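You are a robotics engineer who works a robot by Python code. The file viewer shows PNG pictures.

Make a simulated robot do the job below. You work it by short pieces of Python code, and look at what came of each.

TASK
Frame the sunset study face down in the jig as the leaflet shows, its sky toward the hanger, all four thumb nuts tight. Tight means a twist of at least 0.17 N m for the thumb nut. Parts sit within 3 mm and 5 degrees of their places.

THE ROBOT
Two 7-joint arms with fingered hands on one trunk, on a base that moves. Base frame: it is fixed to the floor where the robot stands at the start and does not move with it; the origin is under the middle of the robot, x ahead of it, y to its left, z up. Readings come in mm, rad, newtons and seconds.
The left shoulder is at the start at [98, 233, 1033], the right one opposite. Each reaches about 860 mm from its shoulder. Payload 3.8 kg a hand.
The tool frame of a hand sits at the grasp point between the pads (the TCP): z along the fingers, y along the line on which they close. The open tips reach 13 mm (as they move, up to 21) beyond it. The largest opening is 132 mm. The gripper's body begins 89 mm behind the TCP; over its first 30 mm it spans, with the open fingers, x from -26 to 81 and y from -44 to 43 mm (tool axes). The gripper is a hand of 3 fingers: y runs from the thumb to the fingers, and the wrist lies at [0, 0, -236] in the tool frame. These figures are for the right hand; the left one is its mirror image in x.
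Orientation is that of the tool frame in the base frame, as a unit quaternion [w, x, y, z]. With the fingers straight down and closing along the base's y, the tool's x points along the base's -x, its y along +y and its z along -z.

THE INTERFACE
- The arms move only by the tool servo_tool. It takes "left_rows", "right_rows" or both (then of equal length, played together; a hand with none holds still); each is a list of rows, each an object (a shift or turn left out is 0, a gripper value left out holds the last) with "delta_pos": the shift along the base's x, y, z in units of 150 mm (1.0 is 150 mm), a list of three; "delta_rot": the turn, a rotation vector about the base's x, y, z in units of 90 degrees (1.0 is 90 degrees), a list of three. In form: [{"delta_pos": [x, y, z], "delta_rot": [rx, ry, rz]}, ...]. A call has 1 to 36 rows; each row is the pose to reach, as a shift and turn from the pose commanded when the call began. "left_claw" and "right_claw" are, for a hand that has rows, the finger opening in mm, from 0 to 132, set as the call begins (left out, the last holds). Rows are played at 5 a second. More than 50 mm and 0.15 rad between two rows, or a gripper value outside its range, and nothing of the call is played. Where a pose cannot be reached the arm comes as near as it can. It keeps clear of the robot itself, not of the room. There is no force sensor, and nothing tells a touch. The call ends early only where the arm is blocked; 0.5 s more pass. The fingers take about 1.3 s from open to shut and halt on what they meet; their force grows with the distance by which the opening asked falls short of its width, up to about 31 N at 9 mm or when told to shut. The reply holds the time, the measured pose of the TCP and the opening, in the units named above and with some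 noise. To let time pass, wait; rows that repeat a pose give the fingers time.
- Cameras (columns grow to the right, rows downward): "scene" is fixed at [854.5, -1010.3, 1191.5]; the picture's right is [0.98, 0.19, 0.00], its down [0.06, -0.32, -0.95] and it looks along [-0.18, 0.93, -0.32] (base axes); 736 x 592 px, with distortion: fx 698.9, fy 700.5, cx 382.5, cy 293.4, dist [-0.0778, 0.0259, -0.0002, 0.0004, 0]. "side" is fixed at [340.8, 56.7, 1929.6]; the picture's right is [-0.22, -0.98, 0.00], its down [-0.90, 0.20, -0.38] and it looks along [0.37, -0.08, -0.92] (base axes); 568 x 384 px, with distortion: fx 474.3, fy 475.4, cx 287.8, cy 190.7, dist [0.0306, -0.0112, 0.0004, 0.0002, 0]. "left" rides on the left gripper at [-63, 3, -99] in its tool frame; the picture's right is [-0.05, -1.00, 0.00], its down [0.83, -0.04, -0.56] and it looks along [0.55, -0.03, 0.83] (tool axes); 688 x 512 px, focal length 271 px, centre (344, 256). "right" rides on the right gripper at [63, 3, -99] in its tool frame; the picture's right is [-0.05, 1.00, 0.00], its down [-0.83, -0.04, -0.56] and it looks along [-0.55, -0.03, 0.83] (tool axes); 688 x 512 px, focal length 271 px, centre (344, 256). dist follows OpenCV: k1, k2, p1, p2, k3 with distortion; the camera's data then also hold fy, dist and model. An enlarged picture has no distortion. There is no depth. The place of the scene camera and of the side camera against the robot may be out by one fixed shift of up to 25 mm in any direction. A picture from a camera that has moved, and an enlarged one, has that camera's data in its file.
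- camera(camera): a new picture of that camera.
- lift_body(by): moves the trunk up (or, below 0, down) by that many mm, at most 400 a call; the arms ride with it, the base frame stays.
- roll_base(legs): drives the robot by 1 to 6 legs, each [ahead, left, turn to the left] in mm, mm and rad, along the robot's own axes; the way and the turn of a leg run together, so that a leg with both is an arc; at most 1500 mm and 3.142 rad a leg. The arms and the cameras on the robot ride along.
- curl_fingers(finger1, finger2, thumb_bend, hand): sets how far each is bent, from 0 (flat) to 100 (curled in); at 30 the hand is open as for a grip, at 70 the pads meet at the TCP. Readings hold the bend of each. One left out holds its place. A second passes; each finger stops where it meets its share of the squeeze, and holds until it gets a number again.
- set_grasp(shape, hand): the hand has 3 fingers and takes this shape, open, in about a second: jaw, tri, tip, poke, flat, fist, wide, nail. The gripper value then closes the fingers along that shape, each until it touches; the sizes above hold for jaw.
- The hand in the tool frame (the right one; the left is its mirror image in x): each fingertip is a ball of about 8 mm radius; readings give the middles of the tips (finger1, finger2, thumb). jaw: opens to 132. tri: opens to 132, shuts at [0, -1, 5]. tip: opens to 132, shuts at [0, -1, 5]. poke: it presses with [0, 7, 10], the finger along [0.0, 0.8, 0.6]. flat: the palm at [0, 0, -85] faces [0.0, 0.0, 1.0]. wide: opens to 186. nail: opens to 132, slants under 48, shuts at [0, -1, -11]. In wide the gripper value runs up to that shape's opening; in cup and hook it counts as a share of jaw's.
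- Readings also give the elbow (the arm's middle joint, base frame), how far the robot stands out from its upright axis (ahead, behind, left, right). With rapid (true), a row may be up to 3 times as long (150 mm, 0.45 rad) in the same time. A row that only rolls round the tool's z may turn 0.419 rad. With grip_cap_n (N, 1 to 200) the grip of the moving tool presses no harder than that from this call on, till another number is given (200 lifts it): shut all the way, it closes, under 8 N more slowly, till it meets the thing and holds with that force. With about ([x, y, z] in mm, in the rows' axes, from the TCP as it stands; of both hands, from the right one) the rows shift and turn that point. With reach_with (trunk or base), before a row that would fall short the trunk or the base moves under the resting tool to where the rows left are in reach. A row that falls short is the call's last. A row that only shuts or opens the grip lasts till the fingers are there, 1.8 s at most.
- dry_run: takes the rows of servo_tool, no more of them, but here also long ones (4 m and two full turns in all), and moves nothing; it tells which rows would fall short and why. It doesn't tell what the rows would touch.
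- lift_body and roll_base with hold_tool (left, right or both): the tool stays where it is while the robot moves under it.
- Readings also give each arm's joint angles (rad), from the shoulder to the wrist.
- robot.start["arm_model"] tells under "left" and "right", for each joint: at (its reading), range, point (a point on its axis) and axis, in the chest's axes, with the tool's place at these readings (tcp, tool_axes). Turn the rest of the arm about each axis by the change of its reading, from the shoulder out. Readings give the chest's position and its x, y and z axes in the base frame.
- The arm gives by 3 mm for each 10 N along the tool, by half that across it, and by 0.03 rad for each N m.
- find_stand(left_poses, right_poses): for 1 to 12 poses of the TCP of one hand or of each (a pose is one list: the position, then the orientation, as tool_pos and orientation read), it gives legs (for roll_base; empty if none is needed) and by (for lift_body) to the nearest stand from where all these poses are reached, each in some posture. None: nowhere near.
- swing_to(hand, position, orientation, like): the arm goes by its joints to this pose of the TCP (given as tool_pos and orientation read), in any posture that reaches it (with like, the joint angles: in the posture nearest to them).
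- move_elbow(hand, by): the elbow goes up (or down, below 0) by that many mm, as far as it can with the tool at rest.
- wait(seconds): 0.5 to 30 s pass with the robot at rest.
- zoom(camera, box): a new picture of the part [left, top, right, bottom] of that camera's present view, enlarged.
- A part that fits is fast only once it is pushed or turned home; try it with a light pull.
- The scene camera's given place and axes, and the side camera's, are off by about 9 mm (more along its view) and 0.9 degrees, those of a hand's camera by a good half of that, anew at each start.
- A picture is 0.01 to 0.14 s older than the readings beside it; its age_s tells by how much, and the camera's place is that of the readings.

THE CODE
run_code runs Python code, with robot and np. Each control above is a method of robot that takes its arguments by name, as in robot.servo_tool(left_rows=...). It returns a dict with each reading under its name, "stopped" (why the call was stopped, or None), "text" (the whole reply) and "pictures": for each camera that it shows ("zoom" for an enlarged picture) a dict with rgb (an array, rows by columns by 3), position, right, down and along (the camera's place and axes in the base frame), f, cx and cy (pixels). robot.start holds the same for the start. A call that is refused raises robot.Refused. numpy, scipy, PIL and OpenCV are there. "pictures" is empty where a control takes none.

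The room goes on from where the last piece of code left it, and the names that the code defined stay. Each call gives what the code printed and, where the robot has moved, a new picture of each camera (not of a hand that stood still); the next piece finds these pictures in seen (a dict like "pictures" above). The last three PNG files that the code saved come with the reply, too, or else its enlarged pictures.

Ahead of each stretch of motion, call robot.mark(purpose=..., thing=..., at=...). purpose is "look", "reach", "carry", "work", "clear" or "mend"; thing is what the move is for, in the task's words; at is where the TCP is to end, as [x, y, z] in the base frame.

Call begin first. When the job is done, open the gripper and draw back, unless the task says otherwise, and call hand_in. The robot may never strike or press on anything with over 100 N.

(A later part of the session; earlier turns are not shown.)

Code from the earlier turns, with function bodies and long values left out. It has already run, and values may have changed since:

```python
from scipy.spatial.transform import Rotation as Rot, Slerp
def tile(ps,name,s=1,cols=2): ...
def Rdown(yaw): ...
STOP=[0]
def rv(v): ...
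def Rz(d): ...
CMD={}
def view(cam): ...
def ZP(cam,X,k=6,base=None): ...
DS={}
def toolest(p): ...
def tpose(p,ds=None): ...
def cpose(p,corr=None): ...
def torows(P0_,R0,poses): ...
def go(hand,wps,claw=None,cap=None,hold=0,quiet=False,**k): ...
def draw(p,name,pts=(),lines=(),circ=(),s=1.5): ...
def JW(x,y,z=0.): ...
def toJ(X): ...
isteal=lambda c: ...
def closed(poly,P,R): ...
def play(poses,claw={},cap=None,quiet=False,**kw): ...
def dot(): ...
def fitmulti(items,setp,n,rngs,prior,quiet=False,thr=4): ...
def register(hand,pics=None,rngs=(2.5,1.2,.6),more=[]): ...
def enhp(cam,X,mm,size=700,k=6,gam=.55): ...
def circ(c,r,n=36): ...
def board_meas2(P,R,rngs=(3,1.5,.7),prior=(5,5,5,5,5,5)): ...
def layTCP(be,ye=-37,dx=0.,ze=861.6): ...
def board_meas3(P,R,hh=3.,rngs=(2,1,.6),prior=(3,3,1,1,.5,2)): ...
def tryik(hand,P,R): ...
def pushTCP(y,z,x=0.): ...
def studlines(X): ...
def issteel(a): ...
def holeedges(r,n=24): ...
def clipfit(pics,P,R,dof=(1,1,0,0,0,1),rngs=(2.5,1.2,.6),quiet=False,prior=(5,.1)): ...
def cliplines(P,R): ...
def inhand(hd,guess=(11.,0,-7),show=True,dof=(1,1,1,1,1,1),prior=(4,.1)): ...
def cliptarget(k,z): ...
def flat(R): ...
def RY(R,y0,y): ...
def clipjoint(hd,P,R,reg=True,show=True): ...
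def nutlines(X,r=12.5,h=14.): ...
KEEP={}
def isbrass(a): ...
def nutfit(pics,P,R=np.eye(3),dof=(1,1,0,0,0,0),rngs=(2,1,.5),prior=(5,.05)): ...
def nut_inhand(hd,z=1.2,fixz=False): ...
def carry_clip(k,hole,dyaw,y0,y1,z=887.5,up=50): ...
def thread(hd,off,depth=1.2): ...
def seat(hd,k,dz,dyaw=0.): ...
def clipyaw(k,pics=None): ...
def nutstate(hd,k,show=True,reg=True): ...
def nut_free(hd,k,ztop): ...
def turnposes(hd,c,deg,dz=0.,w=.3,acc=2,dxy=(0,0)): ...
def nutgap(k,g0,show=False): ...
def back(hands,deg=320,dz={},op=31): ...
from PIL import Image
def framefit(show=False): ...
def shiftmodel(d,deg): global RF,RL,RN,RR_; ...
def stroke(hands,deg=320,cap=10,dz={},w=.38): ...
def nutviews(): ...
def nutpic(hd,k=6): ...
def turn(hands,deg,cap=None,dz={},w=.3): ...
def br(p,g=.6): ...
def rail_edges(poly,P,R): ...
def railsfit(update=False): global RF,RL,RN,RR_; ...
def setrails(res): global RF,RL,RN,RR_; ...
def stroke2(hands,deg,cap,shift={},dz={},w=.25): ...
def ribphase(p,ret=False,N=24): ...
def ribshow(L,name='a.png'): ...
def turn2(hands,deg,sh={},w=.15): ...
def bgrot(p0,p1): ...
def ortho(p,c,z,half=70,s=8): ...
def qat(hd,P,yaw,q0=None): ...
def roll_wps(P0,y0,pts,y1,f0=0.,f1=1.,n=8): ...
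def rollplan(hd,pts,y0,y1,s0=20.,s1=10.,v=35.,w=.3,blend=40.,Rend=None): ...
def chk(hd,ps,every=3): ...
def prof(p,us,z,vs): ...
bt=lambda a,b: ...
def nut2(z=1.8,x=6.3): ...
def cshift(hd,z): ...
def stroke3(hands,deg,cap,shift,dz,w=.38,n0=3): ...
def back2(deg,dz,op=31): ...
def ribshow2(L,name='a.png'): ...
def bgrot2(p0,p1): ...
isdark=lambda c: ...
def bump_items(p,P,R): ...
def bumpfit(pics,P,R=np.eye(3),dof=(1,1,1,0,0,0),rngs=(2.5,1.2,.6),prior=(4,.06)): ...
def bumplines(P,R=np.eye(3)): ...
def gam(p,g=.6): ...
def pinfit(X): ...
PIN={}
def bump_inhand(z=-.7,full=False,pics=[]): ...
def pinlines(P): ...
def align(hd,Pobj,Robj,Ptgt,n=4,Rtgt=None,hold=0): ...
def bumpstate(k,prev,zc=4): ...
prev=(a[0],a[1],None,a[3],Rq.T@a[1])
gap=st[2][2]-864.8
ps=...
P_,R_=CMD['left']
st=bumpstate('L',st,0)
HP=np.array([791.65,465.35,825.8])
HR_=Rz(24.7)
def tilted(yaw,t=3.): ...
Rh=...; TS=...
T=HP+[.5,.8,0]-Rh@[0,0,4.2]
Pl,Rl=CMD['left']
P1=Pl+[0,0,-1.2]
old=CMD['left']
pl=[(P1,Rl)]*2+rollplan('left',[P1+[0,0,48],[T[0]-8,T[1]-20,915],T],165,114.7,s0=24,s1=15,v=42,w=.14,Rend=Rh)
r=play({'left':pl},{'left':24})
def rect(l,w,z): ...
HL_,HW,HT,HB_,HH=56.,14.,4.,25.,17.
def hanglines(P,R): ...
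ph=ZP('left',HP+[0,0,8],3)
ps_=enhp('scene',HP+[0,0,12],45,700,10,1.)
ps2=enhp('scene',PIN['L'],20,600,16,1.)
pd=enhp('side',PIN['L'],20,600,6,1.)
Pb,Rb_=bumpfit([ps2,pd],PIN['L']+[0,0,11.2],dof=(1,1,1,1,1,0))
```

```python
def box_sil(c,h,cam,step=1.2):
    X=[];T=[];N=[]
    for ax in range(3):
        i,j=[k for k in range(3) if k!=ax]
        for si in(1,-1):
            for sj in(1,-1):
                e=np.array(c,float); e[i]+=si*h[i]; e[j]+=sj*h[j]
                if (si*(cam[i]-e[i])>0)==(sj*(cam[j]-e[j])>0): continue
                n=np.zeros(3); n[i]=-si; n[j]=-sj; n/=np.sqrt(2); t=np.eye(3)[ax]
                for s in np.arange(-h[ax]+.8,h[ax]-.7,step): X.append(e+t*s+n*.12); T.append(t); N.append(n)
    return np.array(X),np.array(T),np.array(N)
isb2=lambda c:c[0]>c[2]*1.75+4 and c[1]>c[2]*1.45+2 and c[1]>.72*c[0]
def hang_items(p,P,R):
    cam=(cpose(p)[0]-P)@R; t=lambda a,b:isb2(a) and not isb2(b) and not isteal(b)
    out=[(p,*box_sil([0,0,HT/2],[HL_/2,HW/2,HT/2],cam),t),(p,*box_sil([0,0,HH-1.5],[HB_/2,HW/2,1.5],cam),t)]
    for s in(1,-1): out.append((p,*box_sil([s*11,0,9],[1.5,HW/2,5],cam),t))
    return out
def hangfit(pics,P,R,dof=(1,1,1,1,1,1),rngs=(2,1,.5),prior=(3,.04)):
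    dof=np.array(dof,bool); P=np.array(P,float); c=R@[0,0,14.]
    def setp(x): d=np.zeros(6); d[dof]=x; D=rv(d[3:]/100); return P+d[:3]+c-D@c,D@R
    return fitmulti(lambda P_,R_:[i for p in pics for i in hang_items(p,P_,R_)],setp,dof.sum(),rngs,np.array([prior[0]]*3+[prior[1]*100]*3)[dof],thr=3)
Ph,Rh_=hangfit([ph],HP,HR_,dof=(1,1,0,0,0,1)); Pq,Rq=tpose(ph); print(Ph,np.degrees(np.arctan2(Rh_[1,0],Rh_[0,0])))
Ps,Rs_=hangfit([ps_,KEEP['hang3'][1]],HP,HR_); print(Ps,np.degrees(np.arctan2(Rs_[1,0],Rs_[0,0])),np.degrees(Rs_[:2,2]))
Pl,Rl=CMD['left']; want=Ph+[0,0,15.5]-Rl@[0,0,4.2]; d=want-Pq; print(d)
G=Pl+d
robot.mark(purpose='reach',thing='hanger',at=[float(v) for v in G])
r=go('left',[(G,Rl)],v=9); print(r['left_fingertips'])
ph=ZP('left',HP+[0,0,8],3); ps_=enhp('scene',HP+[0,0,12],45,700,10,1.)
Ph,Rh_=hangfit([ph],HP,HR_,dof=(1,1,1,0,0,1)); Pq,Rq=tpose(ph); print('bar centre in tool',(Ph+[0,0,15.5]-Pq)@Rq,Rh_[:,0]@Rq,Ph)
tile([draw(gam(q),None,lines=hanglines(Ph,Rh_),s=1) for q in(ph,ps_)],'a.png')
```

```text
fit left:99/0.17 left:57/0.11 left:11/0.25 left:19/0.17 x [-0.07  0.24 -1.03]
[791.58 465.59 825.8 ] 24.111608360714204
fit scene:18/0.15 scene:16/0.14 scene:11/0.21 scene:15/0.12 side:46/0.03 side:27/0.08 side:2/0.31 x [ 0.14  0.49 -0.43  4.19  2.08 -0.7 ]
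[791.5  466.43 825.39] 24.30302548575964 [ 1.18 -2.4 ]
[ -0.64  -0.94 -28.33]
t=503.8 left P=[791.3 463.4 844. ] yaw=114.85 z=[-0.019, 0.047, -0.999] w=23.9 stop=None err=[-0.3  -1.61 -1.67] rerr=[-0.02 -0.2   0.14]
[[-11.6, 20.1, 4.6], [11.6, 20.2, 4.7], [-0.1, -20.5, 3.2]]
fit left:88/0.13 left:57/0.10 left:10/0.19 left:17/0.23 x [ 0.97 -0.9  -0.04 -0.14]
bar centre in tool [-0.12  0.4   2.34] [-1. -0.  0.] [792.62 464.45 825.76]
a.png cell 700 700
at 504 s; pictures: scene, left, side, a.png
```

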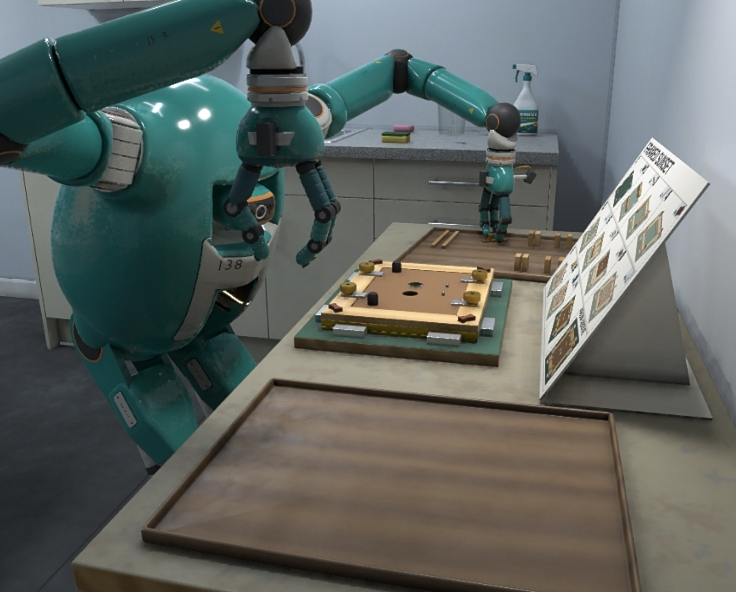

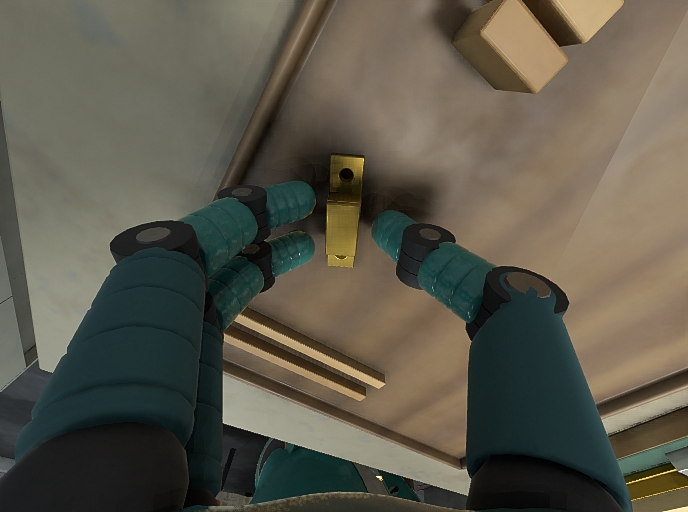

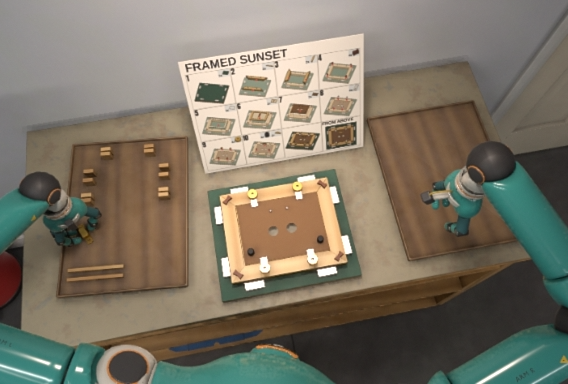

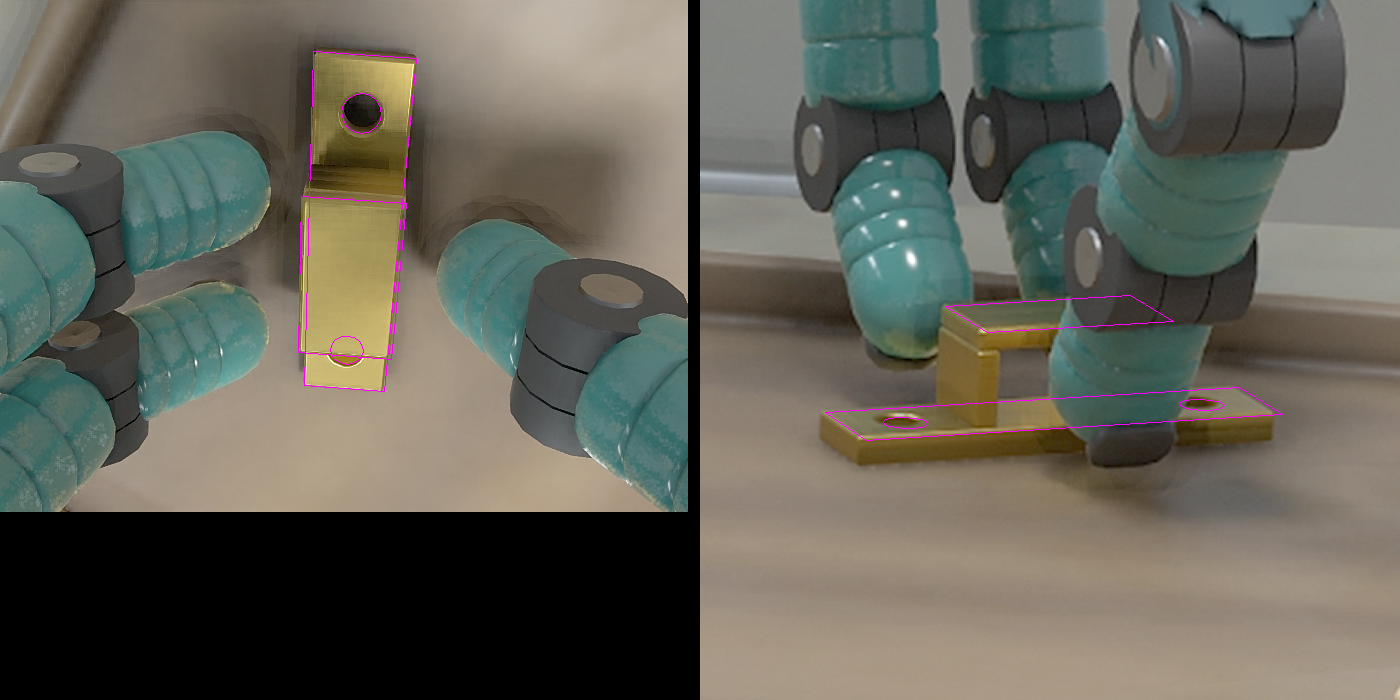

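```python
Pl,Rl=CMD['left']; G=Pl+[0,0,1.4]+Rl@[0,.2,0]
r=play({'left':[(G,Rl)]*3},{'left':0},13); print(r['left_fingertips'])
def hang_inhand(prev,extra=[],dof=(1,1,1,1,1,1)):
    p0=view('left'); Pq,Rq=tpose(p0); P0=Pq+Rq@prev[0]; R0=Rq@prev[1]; p=ZP('left',P0+R0@[0,0,8],3,p0)
    P_,R_=hangfit([p]+extra,P0,R0,dof=dof,rngs=(1.8,.9,.5)); rel=((P_-Pq)@Rq,Rq.T@R_)
    print('bar centre in tool',(P_+R_@[0,0,15.5]-Pq)@Rq,'world',P_,'yaw',round(np.degrees(np.arctan2(R_[1,0],R_[0,0])),2),'tilt',np.degrees(R_[:2,2]),'tool-cmd',Pq-CMD['left'][0])
    return P_,R_,rel,[draw(gam(q),None,lines=hanglines(P_,R_),s=1) for q in[p]+extra]
rel=((Ph-Pq-[0,0,1.4])@Rq,Rq.T@Rh_)
h=hang_inhand(rel); tile(h[3]+[enhp('scene',HP+[0,0,12],45,700,10,.6)],'a.png')
```

```text
t=504.9 left P=[791.9 465.1 845.1] yaw=114.96 z=[-0.019, 0.047, -0.999] w=10.2 stop=None err=[ 0.38 -0.09 -1.98] rerr=[-0.02 -0.2   0.25]
[[-11.4, 13.5, 4.3], [12.7, 12.0, 4.9], [0.1, -13.6, 3.5]]
fit left:78/0.10 left:40/0.07 left:3/0.14 left:17/0.19 x [ 0.3  -0.63  0.12 -0.98  0.26 -0.63]
bar centre in tool [-0.14 -0.35  3.58] world [792.74 464.67 825.71] yaw 24.36 tilt [0.12 0.5 ] tool-cmd [ 1.05 -0.3  -2.28]
a.png cell 700 700
at 505 s; pictures: scene, left, side, a.png
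```

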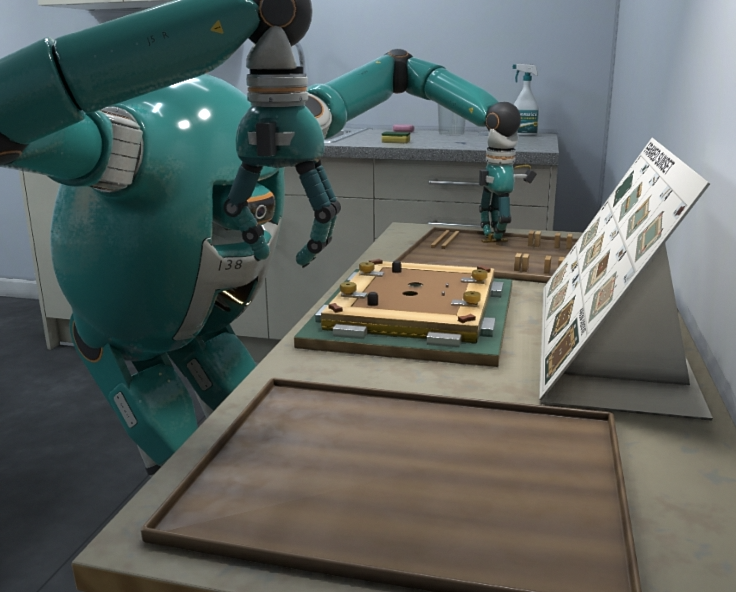

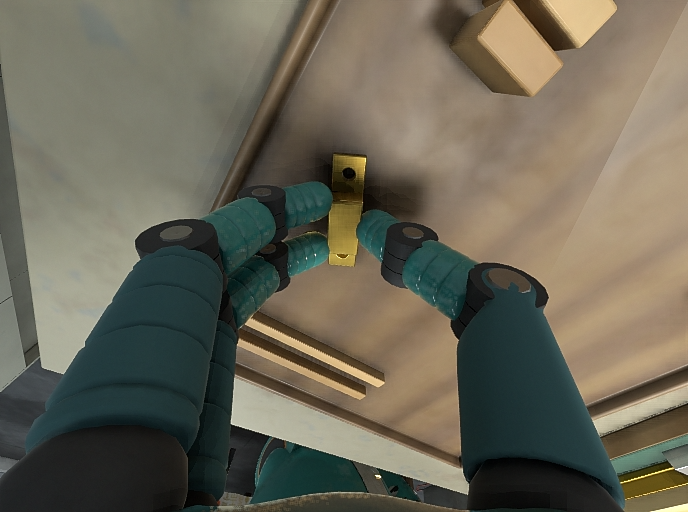

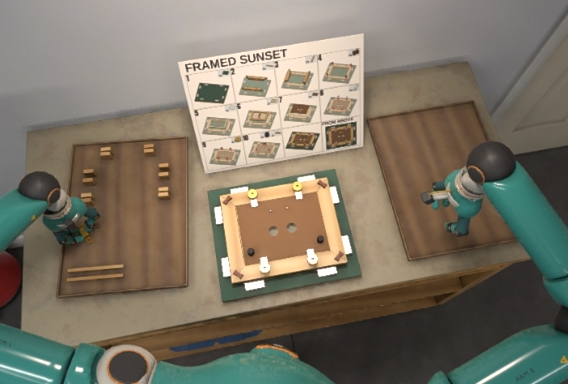

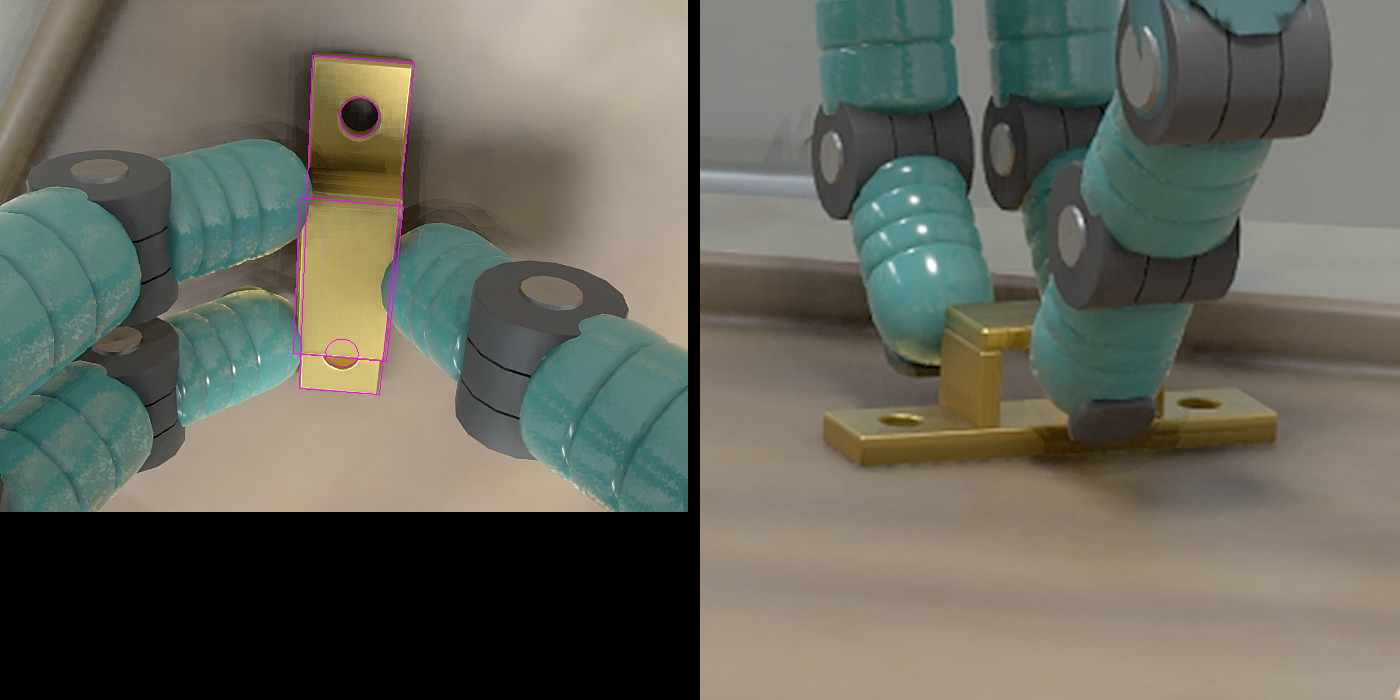

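```python
import inspect
p=robot.camera(camera='scene'); 
from PIL import Image
Image.fromarray(p['pictures']['scene']['rgb']).save('s.png')
p=robot.camera(camera='left'); Image.fromarray(p['pictures']['left']['rgb']).save('l.png')
p=robot.camera(camera='side'); Image.fromarray(p['pictures']['side']['rgb']).save('d.png')
```

```text
at 505 s; pictures: s.png, l.png, d.png
```

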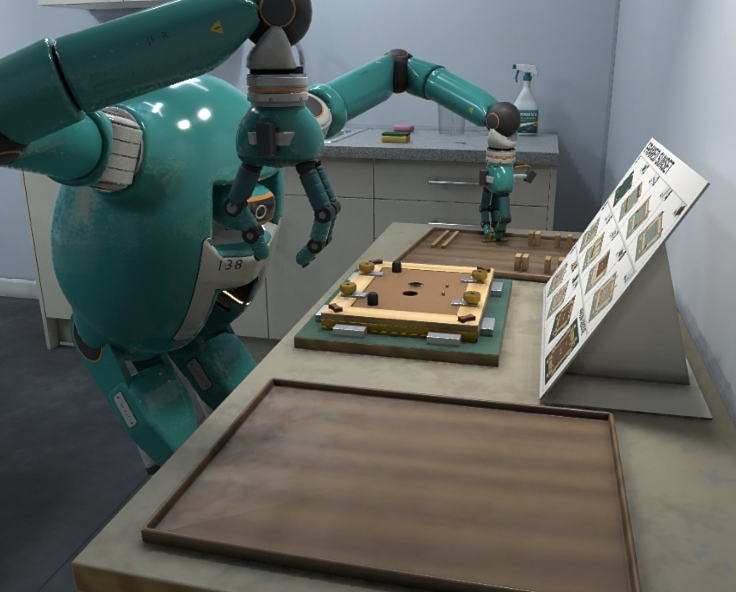

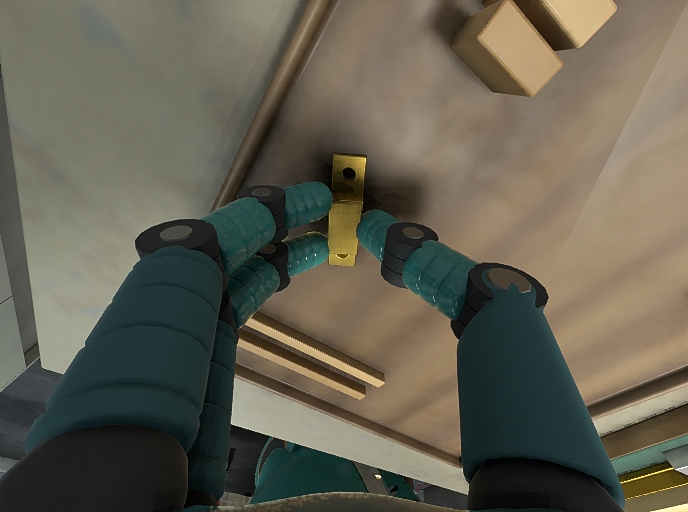

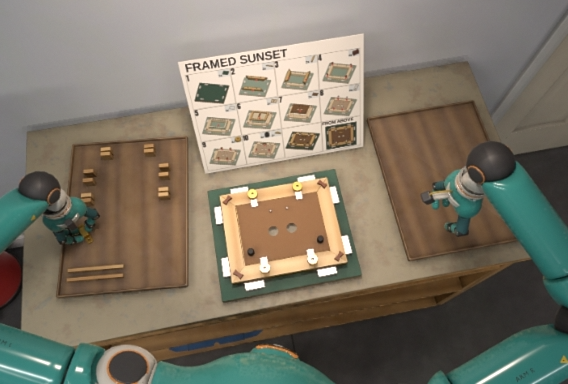

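```python
rel=h[2]
mid=(PIN['HL']+PIN['HR'])/2; d=PIN['HL']-PIN['HR']; hy=np.degrees(np.arctan2(d[1],d[0])); print(mid,hy)
RH=Rz(hy)
Rt=RH@rel[1].T; Pt=mid+[0,0,6]-Rt@rel[0]; print(Pt,Rt, np.degrees(np.arctan2(Rt[1,1],Rt[0,1])))
P0_=CMD['left'][0]
y1=np.degrees(np.arctan2(Rt[1,1],Rt[0,1]))%360
ps=rollplan('left',[P0_+[0,0,100],np.array([Pt[0],Pt[1],P0_[2]+100]),Pt+[0,0,1]],114.7,y1,s0=40,s1=35,v=35,w=.14,blend=40,Rend=Rt)
chk('left',ps)
print(np.array([p[0] for p in ps]).round(1))
r=robot.dry_run(left_rows=torows(*CMD['left'],ps[:36])); print(r['text'][:400])
```

```text
[737.31  -4.81 870.61] 88.15848908199261
[737.16  -4.97 895.7 ] [[-0.02 -1.   -0.06]
 [-1.    0.02  0.01]
 [-0.01  0.06 -1.  ]] 178.8215088244357
left 19 rows; max step [34.96  0.09] end q [ 1.97  0.76 -1.19  1.59 -1.47  1.68  1.6 ] maxerr 0.0
[[791.5 465.2 858.2]
 [791.5 465.2 884.9]
 [791.4 464.  919.8]
 [788.9 442.3 944.7]
 [784.9 407.8 947.1]
 [780.9 373.1 947.1]
 [776.9 338.3 947.1]
 [772.8 303.6 947.1]
 [768.8 268.9 947.1]
 [764.8 234.1 947.1]
 [760.8 199.4 947.1]
 [756.8 164.7 947.1]
 [752.8 130.  947.1]
 [748.7  95.2 947.1]
 [744.7  60.5 947.1]
 [740.7  25.8 947.1]
 [737.3  -3.5 934.4]
 [737.2  -5.  907.8]
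 [737.2  -5.  896.7]]
every row is in reach
left fingertips at the last pose, as now bent (base frame): [[724.0, 7.0, 891.0], [723.0, -17.0, 891.0], [750.0, -6.0, 891.0]]
at 505 s; pictures: scene, side
```

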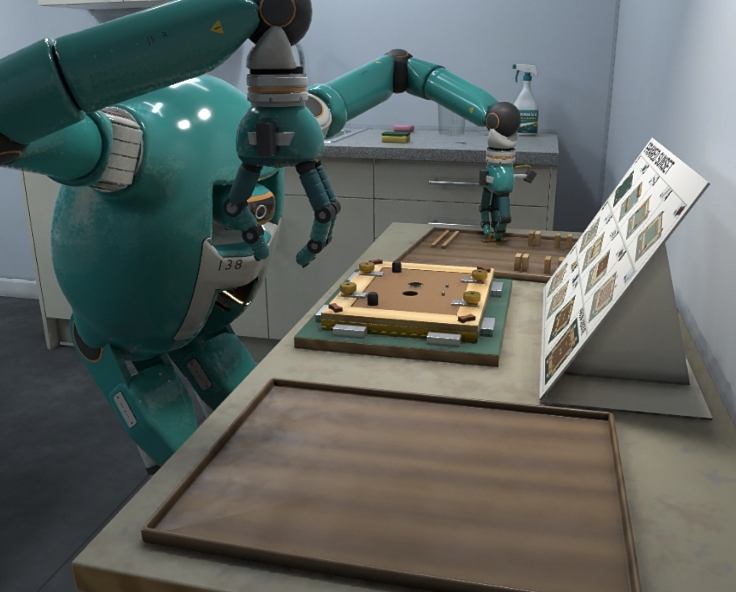

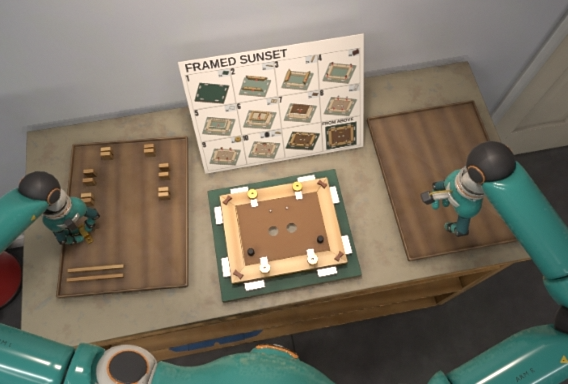

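```python
ps=rollplan('left',[P0_+[0,0,100],np.array([Pt[0],Pt[1],P0_[2]+100]),Pt+[0,0,3]],114.7,y1,s0=40,s1=35,v=30,w=.14,blend=40,Rend=Rt)
ps=ps+[(Pt+[0,0,0.5],Rt)]
robot.mark(purpose='carry',thing='hanger',at=[float(v) for v in Pt])
play({'left':ps})
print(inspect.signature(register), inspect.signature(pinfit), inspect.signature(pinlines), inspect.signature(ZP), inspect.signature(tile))
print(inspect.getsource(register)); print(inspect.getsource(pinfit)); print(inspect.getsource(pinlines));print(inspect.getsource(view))
```

```text
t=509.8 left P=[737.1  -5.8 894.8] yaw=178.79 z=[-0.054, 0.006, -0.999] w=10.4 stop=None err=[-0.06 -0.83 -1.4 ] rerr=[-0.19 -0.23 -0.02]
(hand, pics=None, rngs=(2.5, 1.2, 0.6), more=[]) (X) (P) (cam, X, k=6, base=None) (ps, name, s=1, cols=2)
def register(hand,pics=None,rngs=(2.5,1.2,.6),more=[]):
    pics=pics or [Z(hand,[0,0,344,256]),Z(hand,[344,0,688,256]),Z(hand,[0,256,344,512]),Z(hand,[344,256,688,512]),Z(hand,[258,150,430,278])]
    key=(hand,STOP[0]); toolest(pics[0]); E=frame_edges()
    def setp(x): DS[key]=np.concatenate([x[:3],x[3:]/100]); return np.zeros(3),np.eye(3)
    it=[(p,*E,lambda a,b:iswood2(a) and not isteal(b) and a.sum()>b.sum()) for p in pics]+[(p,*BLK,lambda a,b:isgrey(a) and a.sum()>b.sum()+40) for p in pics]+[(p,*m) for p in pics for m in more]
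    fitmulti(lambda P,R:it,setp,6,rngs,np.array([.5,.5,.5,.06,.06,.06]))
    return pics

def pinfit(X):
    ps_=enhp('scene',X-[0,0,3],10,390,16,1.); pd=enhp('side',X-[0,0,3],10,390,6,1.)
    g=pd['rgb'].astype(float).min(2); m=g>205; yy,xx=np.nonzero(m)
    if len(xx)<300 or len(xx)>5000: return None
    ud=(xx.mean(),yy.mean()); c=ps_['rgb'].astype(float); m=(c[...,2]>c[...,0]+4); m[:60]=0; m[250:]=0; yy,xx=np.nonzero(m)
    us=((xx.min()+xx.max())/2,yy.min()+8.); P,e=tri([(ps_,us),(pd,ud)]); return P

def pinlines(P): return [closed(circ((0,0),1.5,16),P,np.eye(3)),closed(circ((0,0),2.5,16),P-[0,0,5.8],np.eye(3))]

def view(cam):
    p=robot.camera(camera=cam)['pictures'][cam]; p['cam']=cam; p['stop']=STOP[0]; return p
at 510 s; pictures: scene, left, side
```

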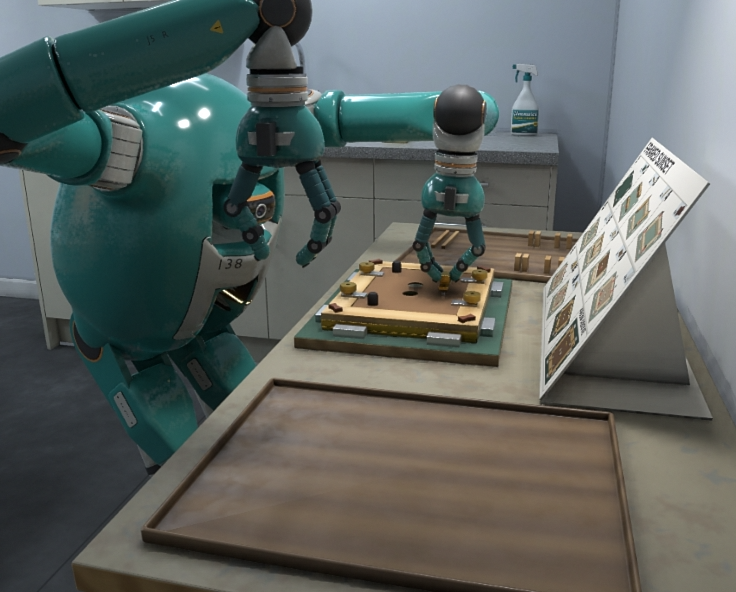

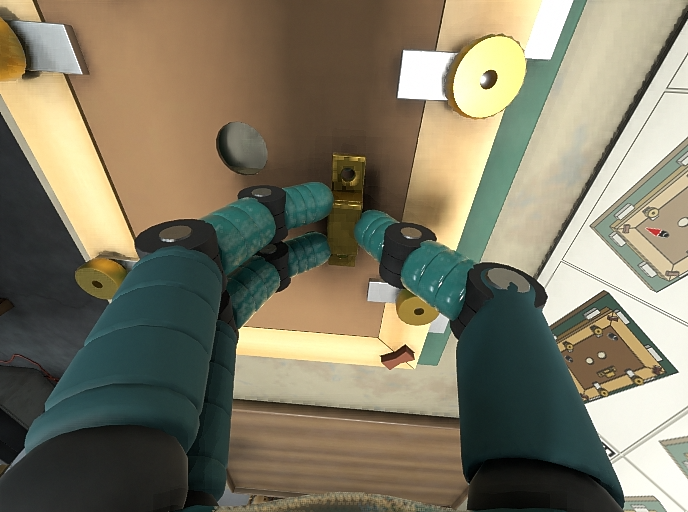

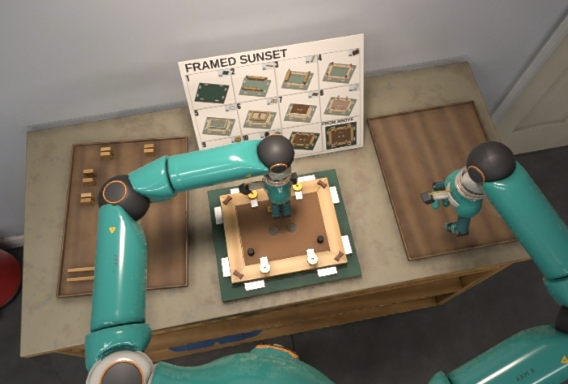

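```python
pics=register('left'); print(DS[('left',STOP[0])])
sc=enhp('scene',mid+[0,0,10],30,600,8,1.)
h=hang_inhand(rel,[sc])
P_,R_=h[0],h[1]
print('holes',P_+R_@[20,0,0]-PIN['HL'],P_+R_@[-20,0,0]-PIN['HR'])
p0=view('left'); q=ZP('left',PIN['HL'],6,p0)
ims=h[3]+[draw(gam(q),None,lines=pinlines(PIN['HL'])+hanglines(P_,R_),s=1),gam(q)]
tile(ims,'a.png')
```

```text
fit left:58/0.02 left:48/0.06 left:54/0.05 left:94/0.12 left:12/0.05 left:14/0.14 left:13/0.23 x [ 0.65 -0.67 -0.52  0.01 -0.17  0.07]
[ 0.65 -0.67 -0.52  0.   -0.    0.  ]
fit left:70/0.07 left:22/0.05 left:6/0.14 left:12/0.28 scene:25/0.08 scene:6/0.10 scene:1/0.13 scene:8/0.04 x [-0.14 -0.07  1.    1.56  0.4   0.  ]
bar centre in tool [-0.05 -0.16  2.58] world [738.09  -5.59 876.56] yaw 88.13 tilt [-0.05 -0.65] tool-cmd [ 0.88 -0.86 -1.56]
holes [ 0.79 -0.78  6.18] [ 0.77 -0.79  5.72]
a.png cell 688 600
at 510 s; pictures: a.png
```

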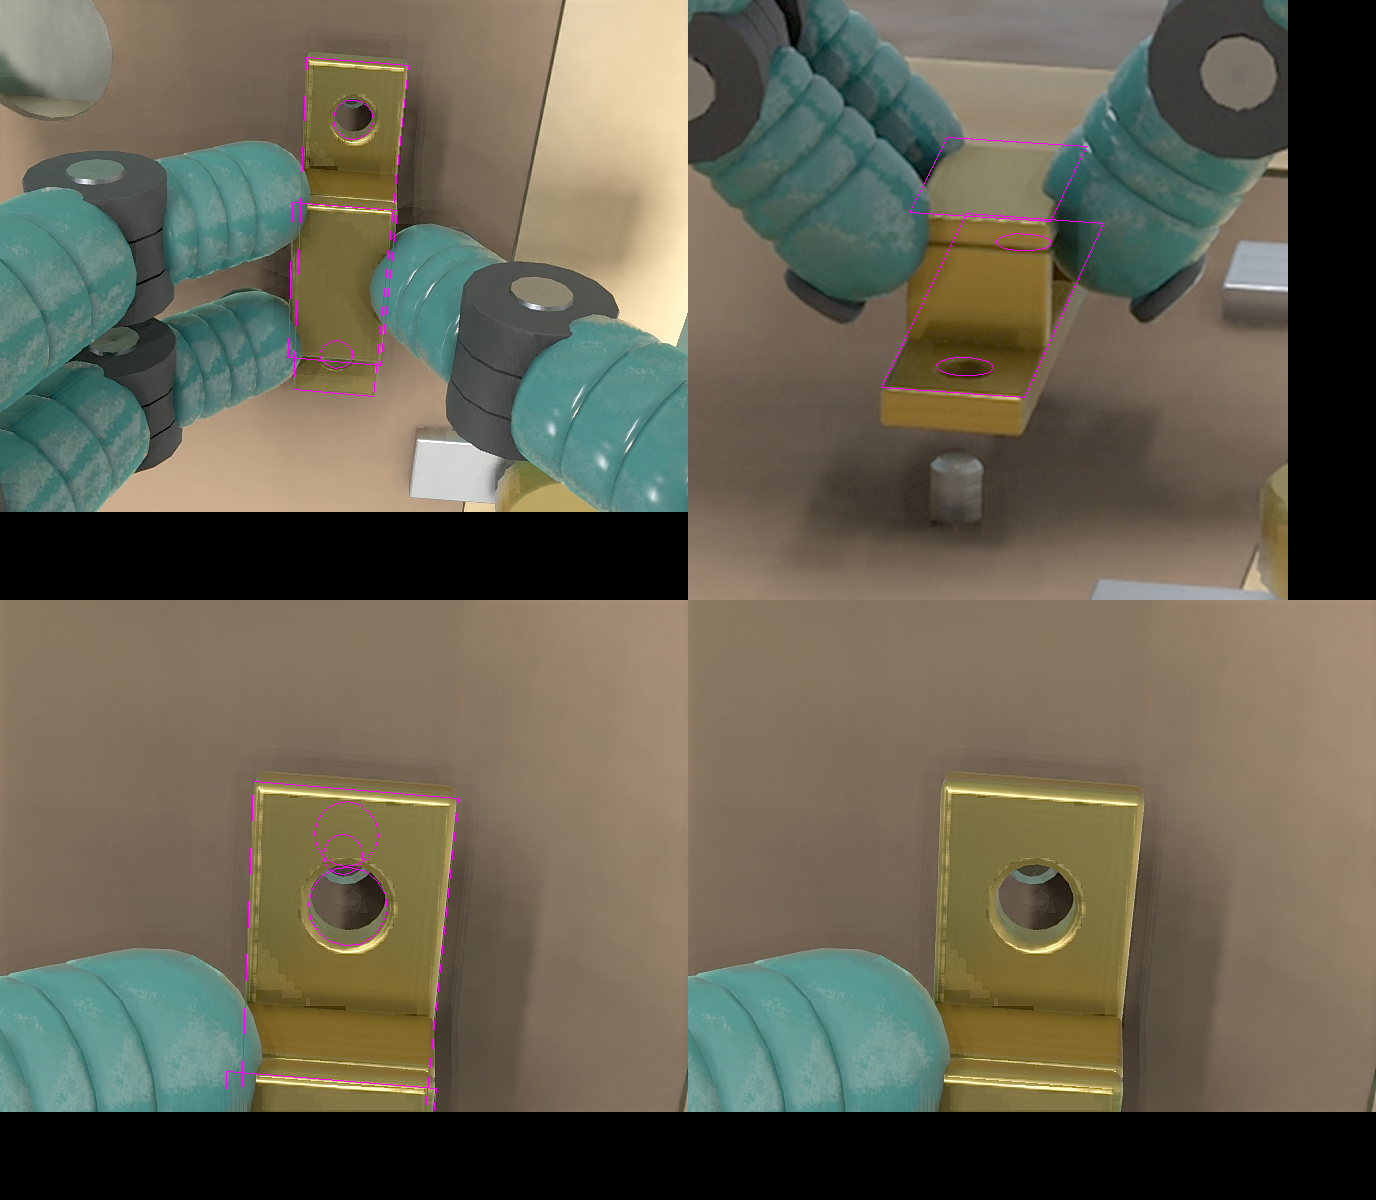

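```python
rel=h[2]
tg=np.array([P_[0]-0.55,P_[1]+0.6,866.0])
ps=align('left',P_,R_,tg,n=5,Rtgt=rv(Rot.from_matrix(RH@R_.T).as_rotvec()*.6)@R_)
# lateral correction first, within the first two rows
Pc=CMD['left'][0]; Pe=ps[-1][0]
ps=[(np.array([*(Pc[:2]+(Pe[:2]-Pc[:2])*min(1,(i+1)/2)),p[0][2]]),p[1]) for i,p in enumerate(ps)]
print(np.array([p[0] for p in ps]))
robot.mark(purpose='carry',thing='hanger',at=[float(v) for v in ps[-1][0]])
play({'left':ps})
pics=register('left')
sc=enhp('scene',mid+[0,0,4],30,600,8,1.)
h=hang_inhand(rel,[sc]); P_,R_=h[0],h[1]
print('holes',P_+R_@[20,0,0]-PIN['HL'],P_+R_@[-20,0,0]-PIN['HR'])
p0=view('left'); q=ZP('left',PIN['HL'],6,p0)
tile(h[3]+[gam(q),gam(sc)],'a.png')
```

```text
[[736.89  -4.61 894.83]
 [736.62  -4.25 892.53]
 [736.62  -4.25 890.23]
 [736.62  -4.25 887.94]
 [736.62  -4.25 885.64]]
t=511.3 left P=[736.5  -5.1 884. ] yaw=178.71 z=[-0.062, 0.006, -0.998] w=10.4 stop=None err=[-0.12 -0.85 -1.64] rerr=[ 0.2   0.22 -0.12]
fit left:51/0.02 left:43/0.05 left:56/0.05 left:97/0.10 left:11/0.05 left:12/0.12 left:11/0.22 x [ 0.34 -0.77  0.46 -0.05 -0.18  0.21]
fit left:86/0.15 left:21/0.04 left:6/0.12 left:12/0.28 scene:22/0.16 scene:6/0.52 scene:7/0.10 x [ 0.03  0.15  1.31  2.48  0.42 -0.5 ]
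bar centre in tool [-0.17 -0.11  1.27] world [736.43  -4.57 867.65] yaw 87.91 tilt [ 0.67 -1.99] tool-cmd [-0.05 -1.03 -1.23]
holes [-0.79  0.23 -2.27] [-0.97  0.24 -3.65]
a.png cell 688 600
at 511 s; pictures: scene, left, side, a.png
```

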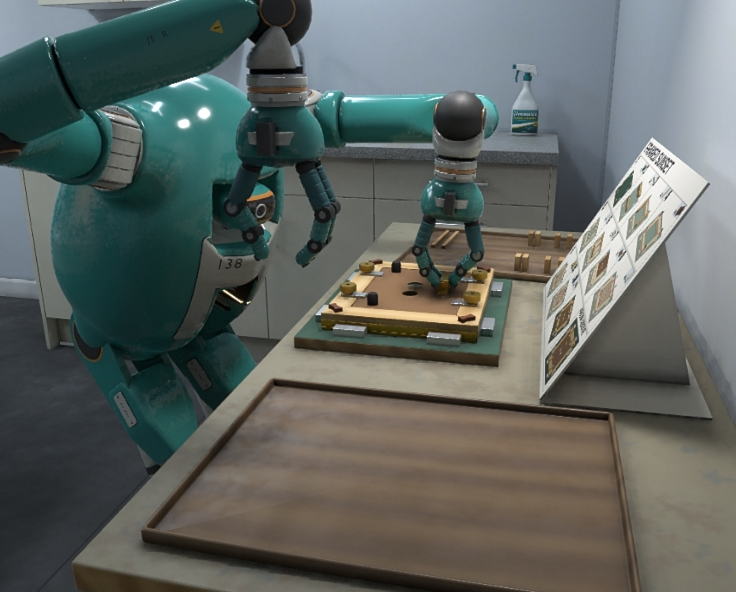

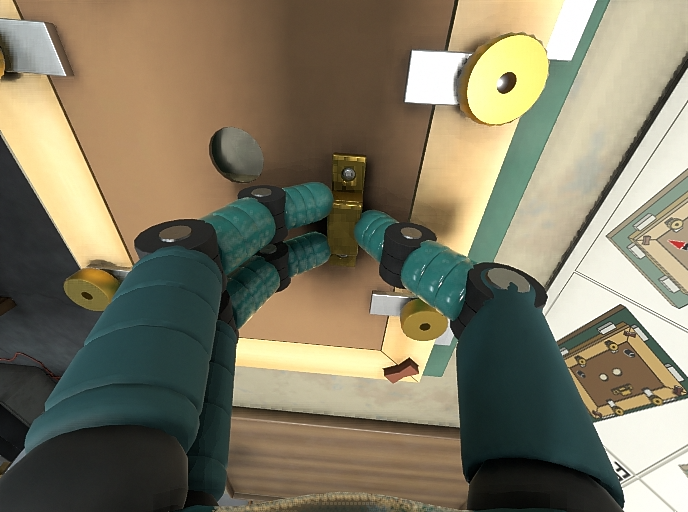

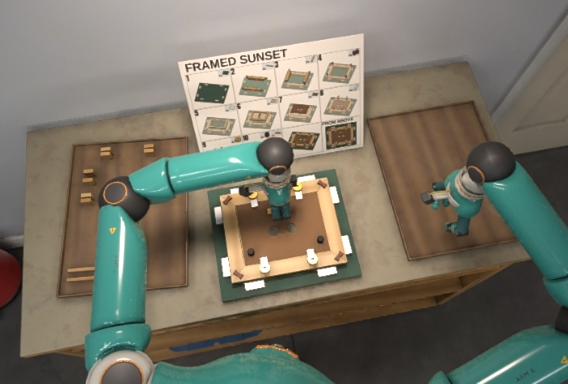

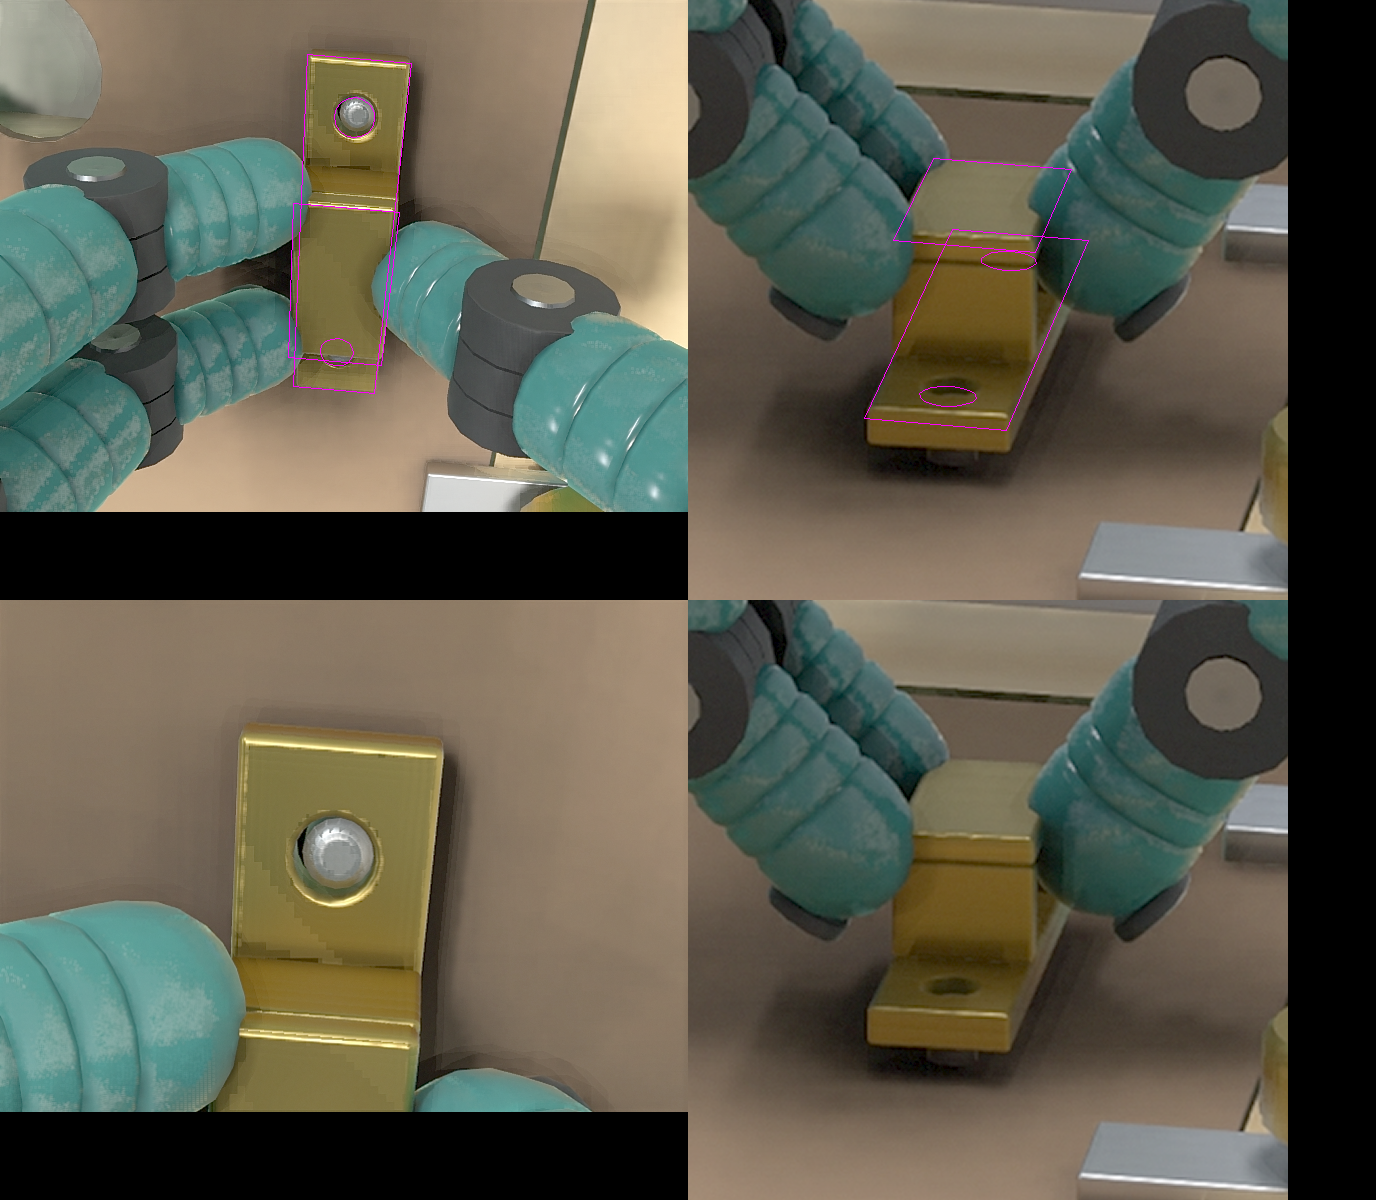

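```python
r=robot.camera(camera='left'); print(r['text']); 
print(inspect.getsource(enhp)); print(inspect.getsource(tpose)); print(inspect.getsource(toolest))
sc=enhp('scene',mid+[0,-20,-2],15,690,16,.7)
print(type(sc), [k for k in sc])
P1=np.array([736.5,-4.6,868.]); 
ims=[draw(sc,None,lines=pinlines(PIN['HR'])+hanglines(P1,RH),s=1),sc]
tile(ims,'a.png')
```

```text
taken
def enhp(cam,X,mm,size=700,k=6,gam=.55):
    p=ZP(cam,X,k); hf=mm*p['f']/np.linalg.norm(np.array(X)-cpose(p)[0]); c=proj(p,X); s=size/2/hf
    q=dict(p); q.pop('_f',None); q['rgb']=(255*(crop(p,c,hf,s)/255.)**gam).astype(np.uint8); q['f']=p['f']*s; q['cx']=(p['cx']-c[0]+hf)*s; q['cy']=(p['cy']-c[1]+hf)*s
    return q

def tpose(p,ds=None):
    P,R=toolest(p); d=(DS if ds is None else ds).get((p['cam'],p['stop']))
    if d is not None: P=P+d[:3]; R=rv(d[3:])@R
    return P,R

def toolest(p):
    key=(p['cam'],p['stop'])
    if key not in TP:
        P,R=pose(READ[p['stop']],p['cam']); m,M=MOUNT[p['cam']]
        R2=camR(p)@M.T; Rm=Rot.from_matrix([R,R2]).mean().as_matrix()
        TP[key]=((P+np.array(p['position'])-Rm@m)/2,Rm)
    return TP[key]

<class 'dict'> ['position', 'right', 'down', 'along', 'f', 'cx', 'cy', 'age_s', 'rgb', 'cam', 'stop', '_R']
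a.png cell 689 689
at 511 s; pictures: a.png
```

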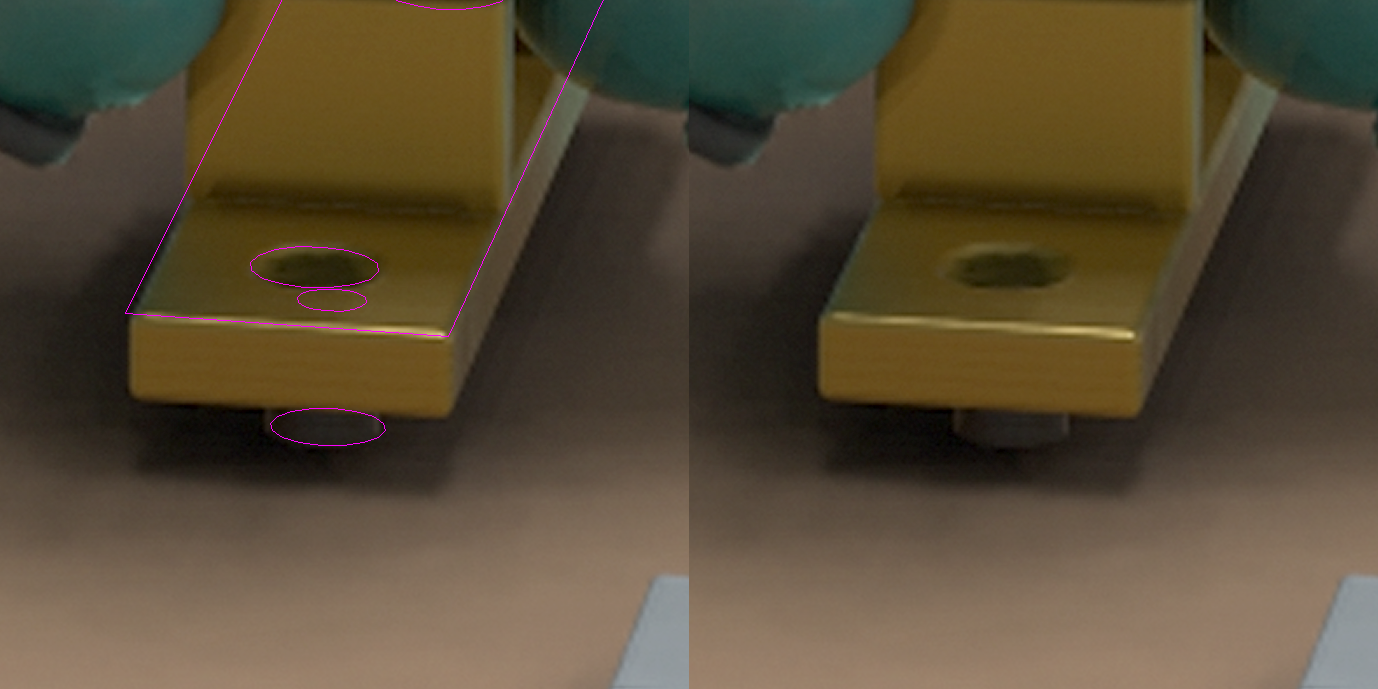

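```python
Pc,Rc=CMD['left']
ps=[(Pc+[0.3*min(1,(i+1)/2),0,-z],Rc) for i,z in enumerate([1.5,3.2,4.8,6.2,7.0])]
robot.mark(purpose='work',thing='hanger',at=[float(v) for v in ps[-1][0]])
play({'left':ps})
pics=register('left')
sc=enhp('scene',mid+[0,0,4],30,600,8,1.)
h=hang_inhand(rel,[sc]); P_,R_=h[0],h[1]
sc2=enhp('scene',mid+[0,-20,-2],15,600,16,.7)
P1=np.array([mid[0],mid[1],864.8])
p0=view('left'); q=ZP('left',PIN['HL'],6,p0)
tile(h[3]+[gam(q),draw(sc2,None,lines=pinlines(PIN['HR'])+hanglines(P1,RH),s=1)],'a.png')
```

```text
t=512.4 left P=[736.2  -4.3 880.8] yaw=178.70 z=[-0.061, 0.002, -0.998] w=10.8 stop=None err=[-0.72 -0.05  2.16] rerr=[-0.04  0.14 -0.11]
fit left:46/0.02 left:39/0.05 left:59/0.03 left:97/0.10 left:11/0.05 left:12/0.14 left:12/0.20 x [ 0.15 -1.37  0.4   0.02 -0.08  0.08]
fit left:82/0.07 left:26/0.09 left:6/0.11 left:10/0.20 scene:31/0.09 scene:6/0.29 scene:9/0.15 x [-0.03  0.17  1.44  0.12 -0.35 -0.08]
bar centre in tool [-0.22 -0.04  1.15] world [736.85  -4.76 864.67] yaw 88.11 tilt [ 0.16 -0.47] tool-cmd [-0.01 -0.86  2.67]
a.png cell 688 600
at 512 s; pictures: scene, side, a.png
```

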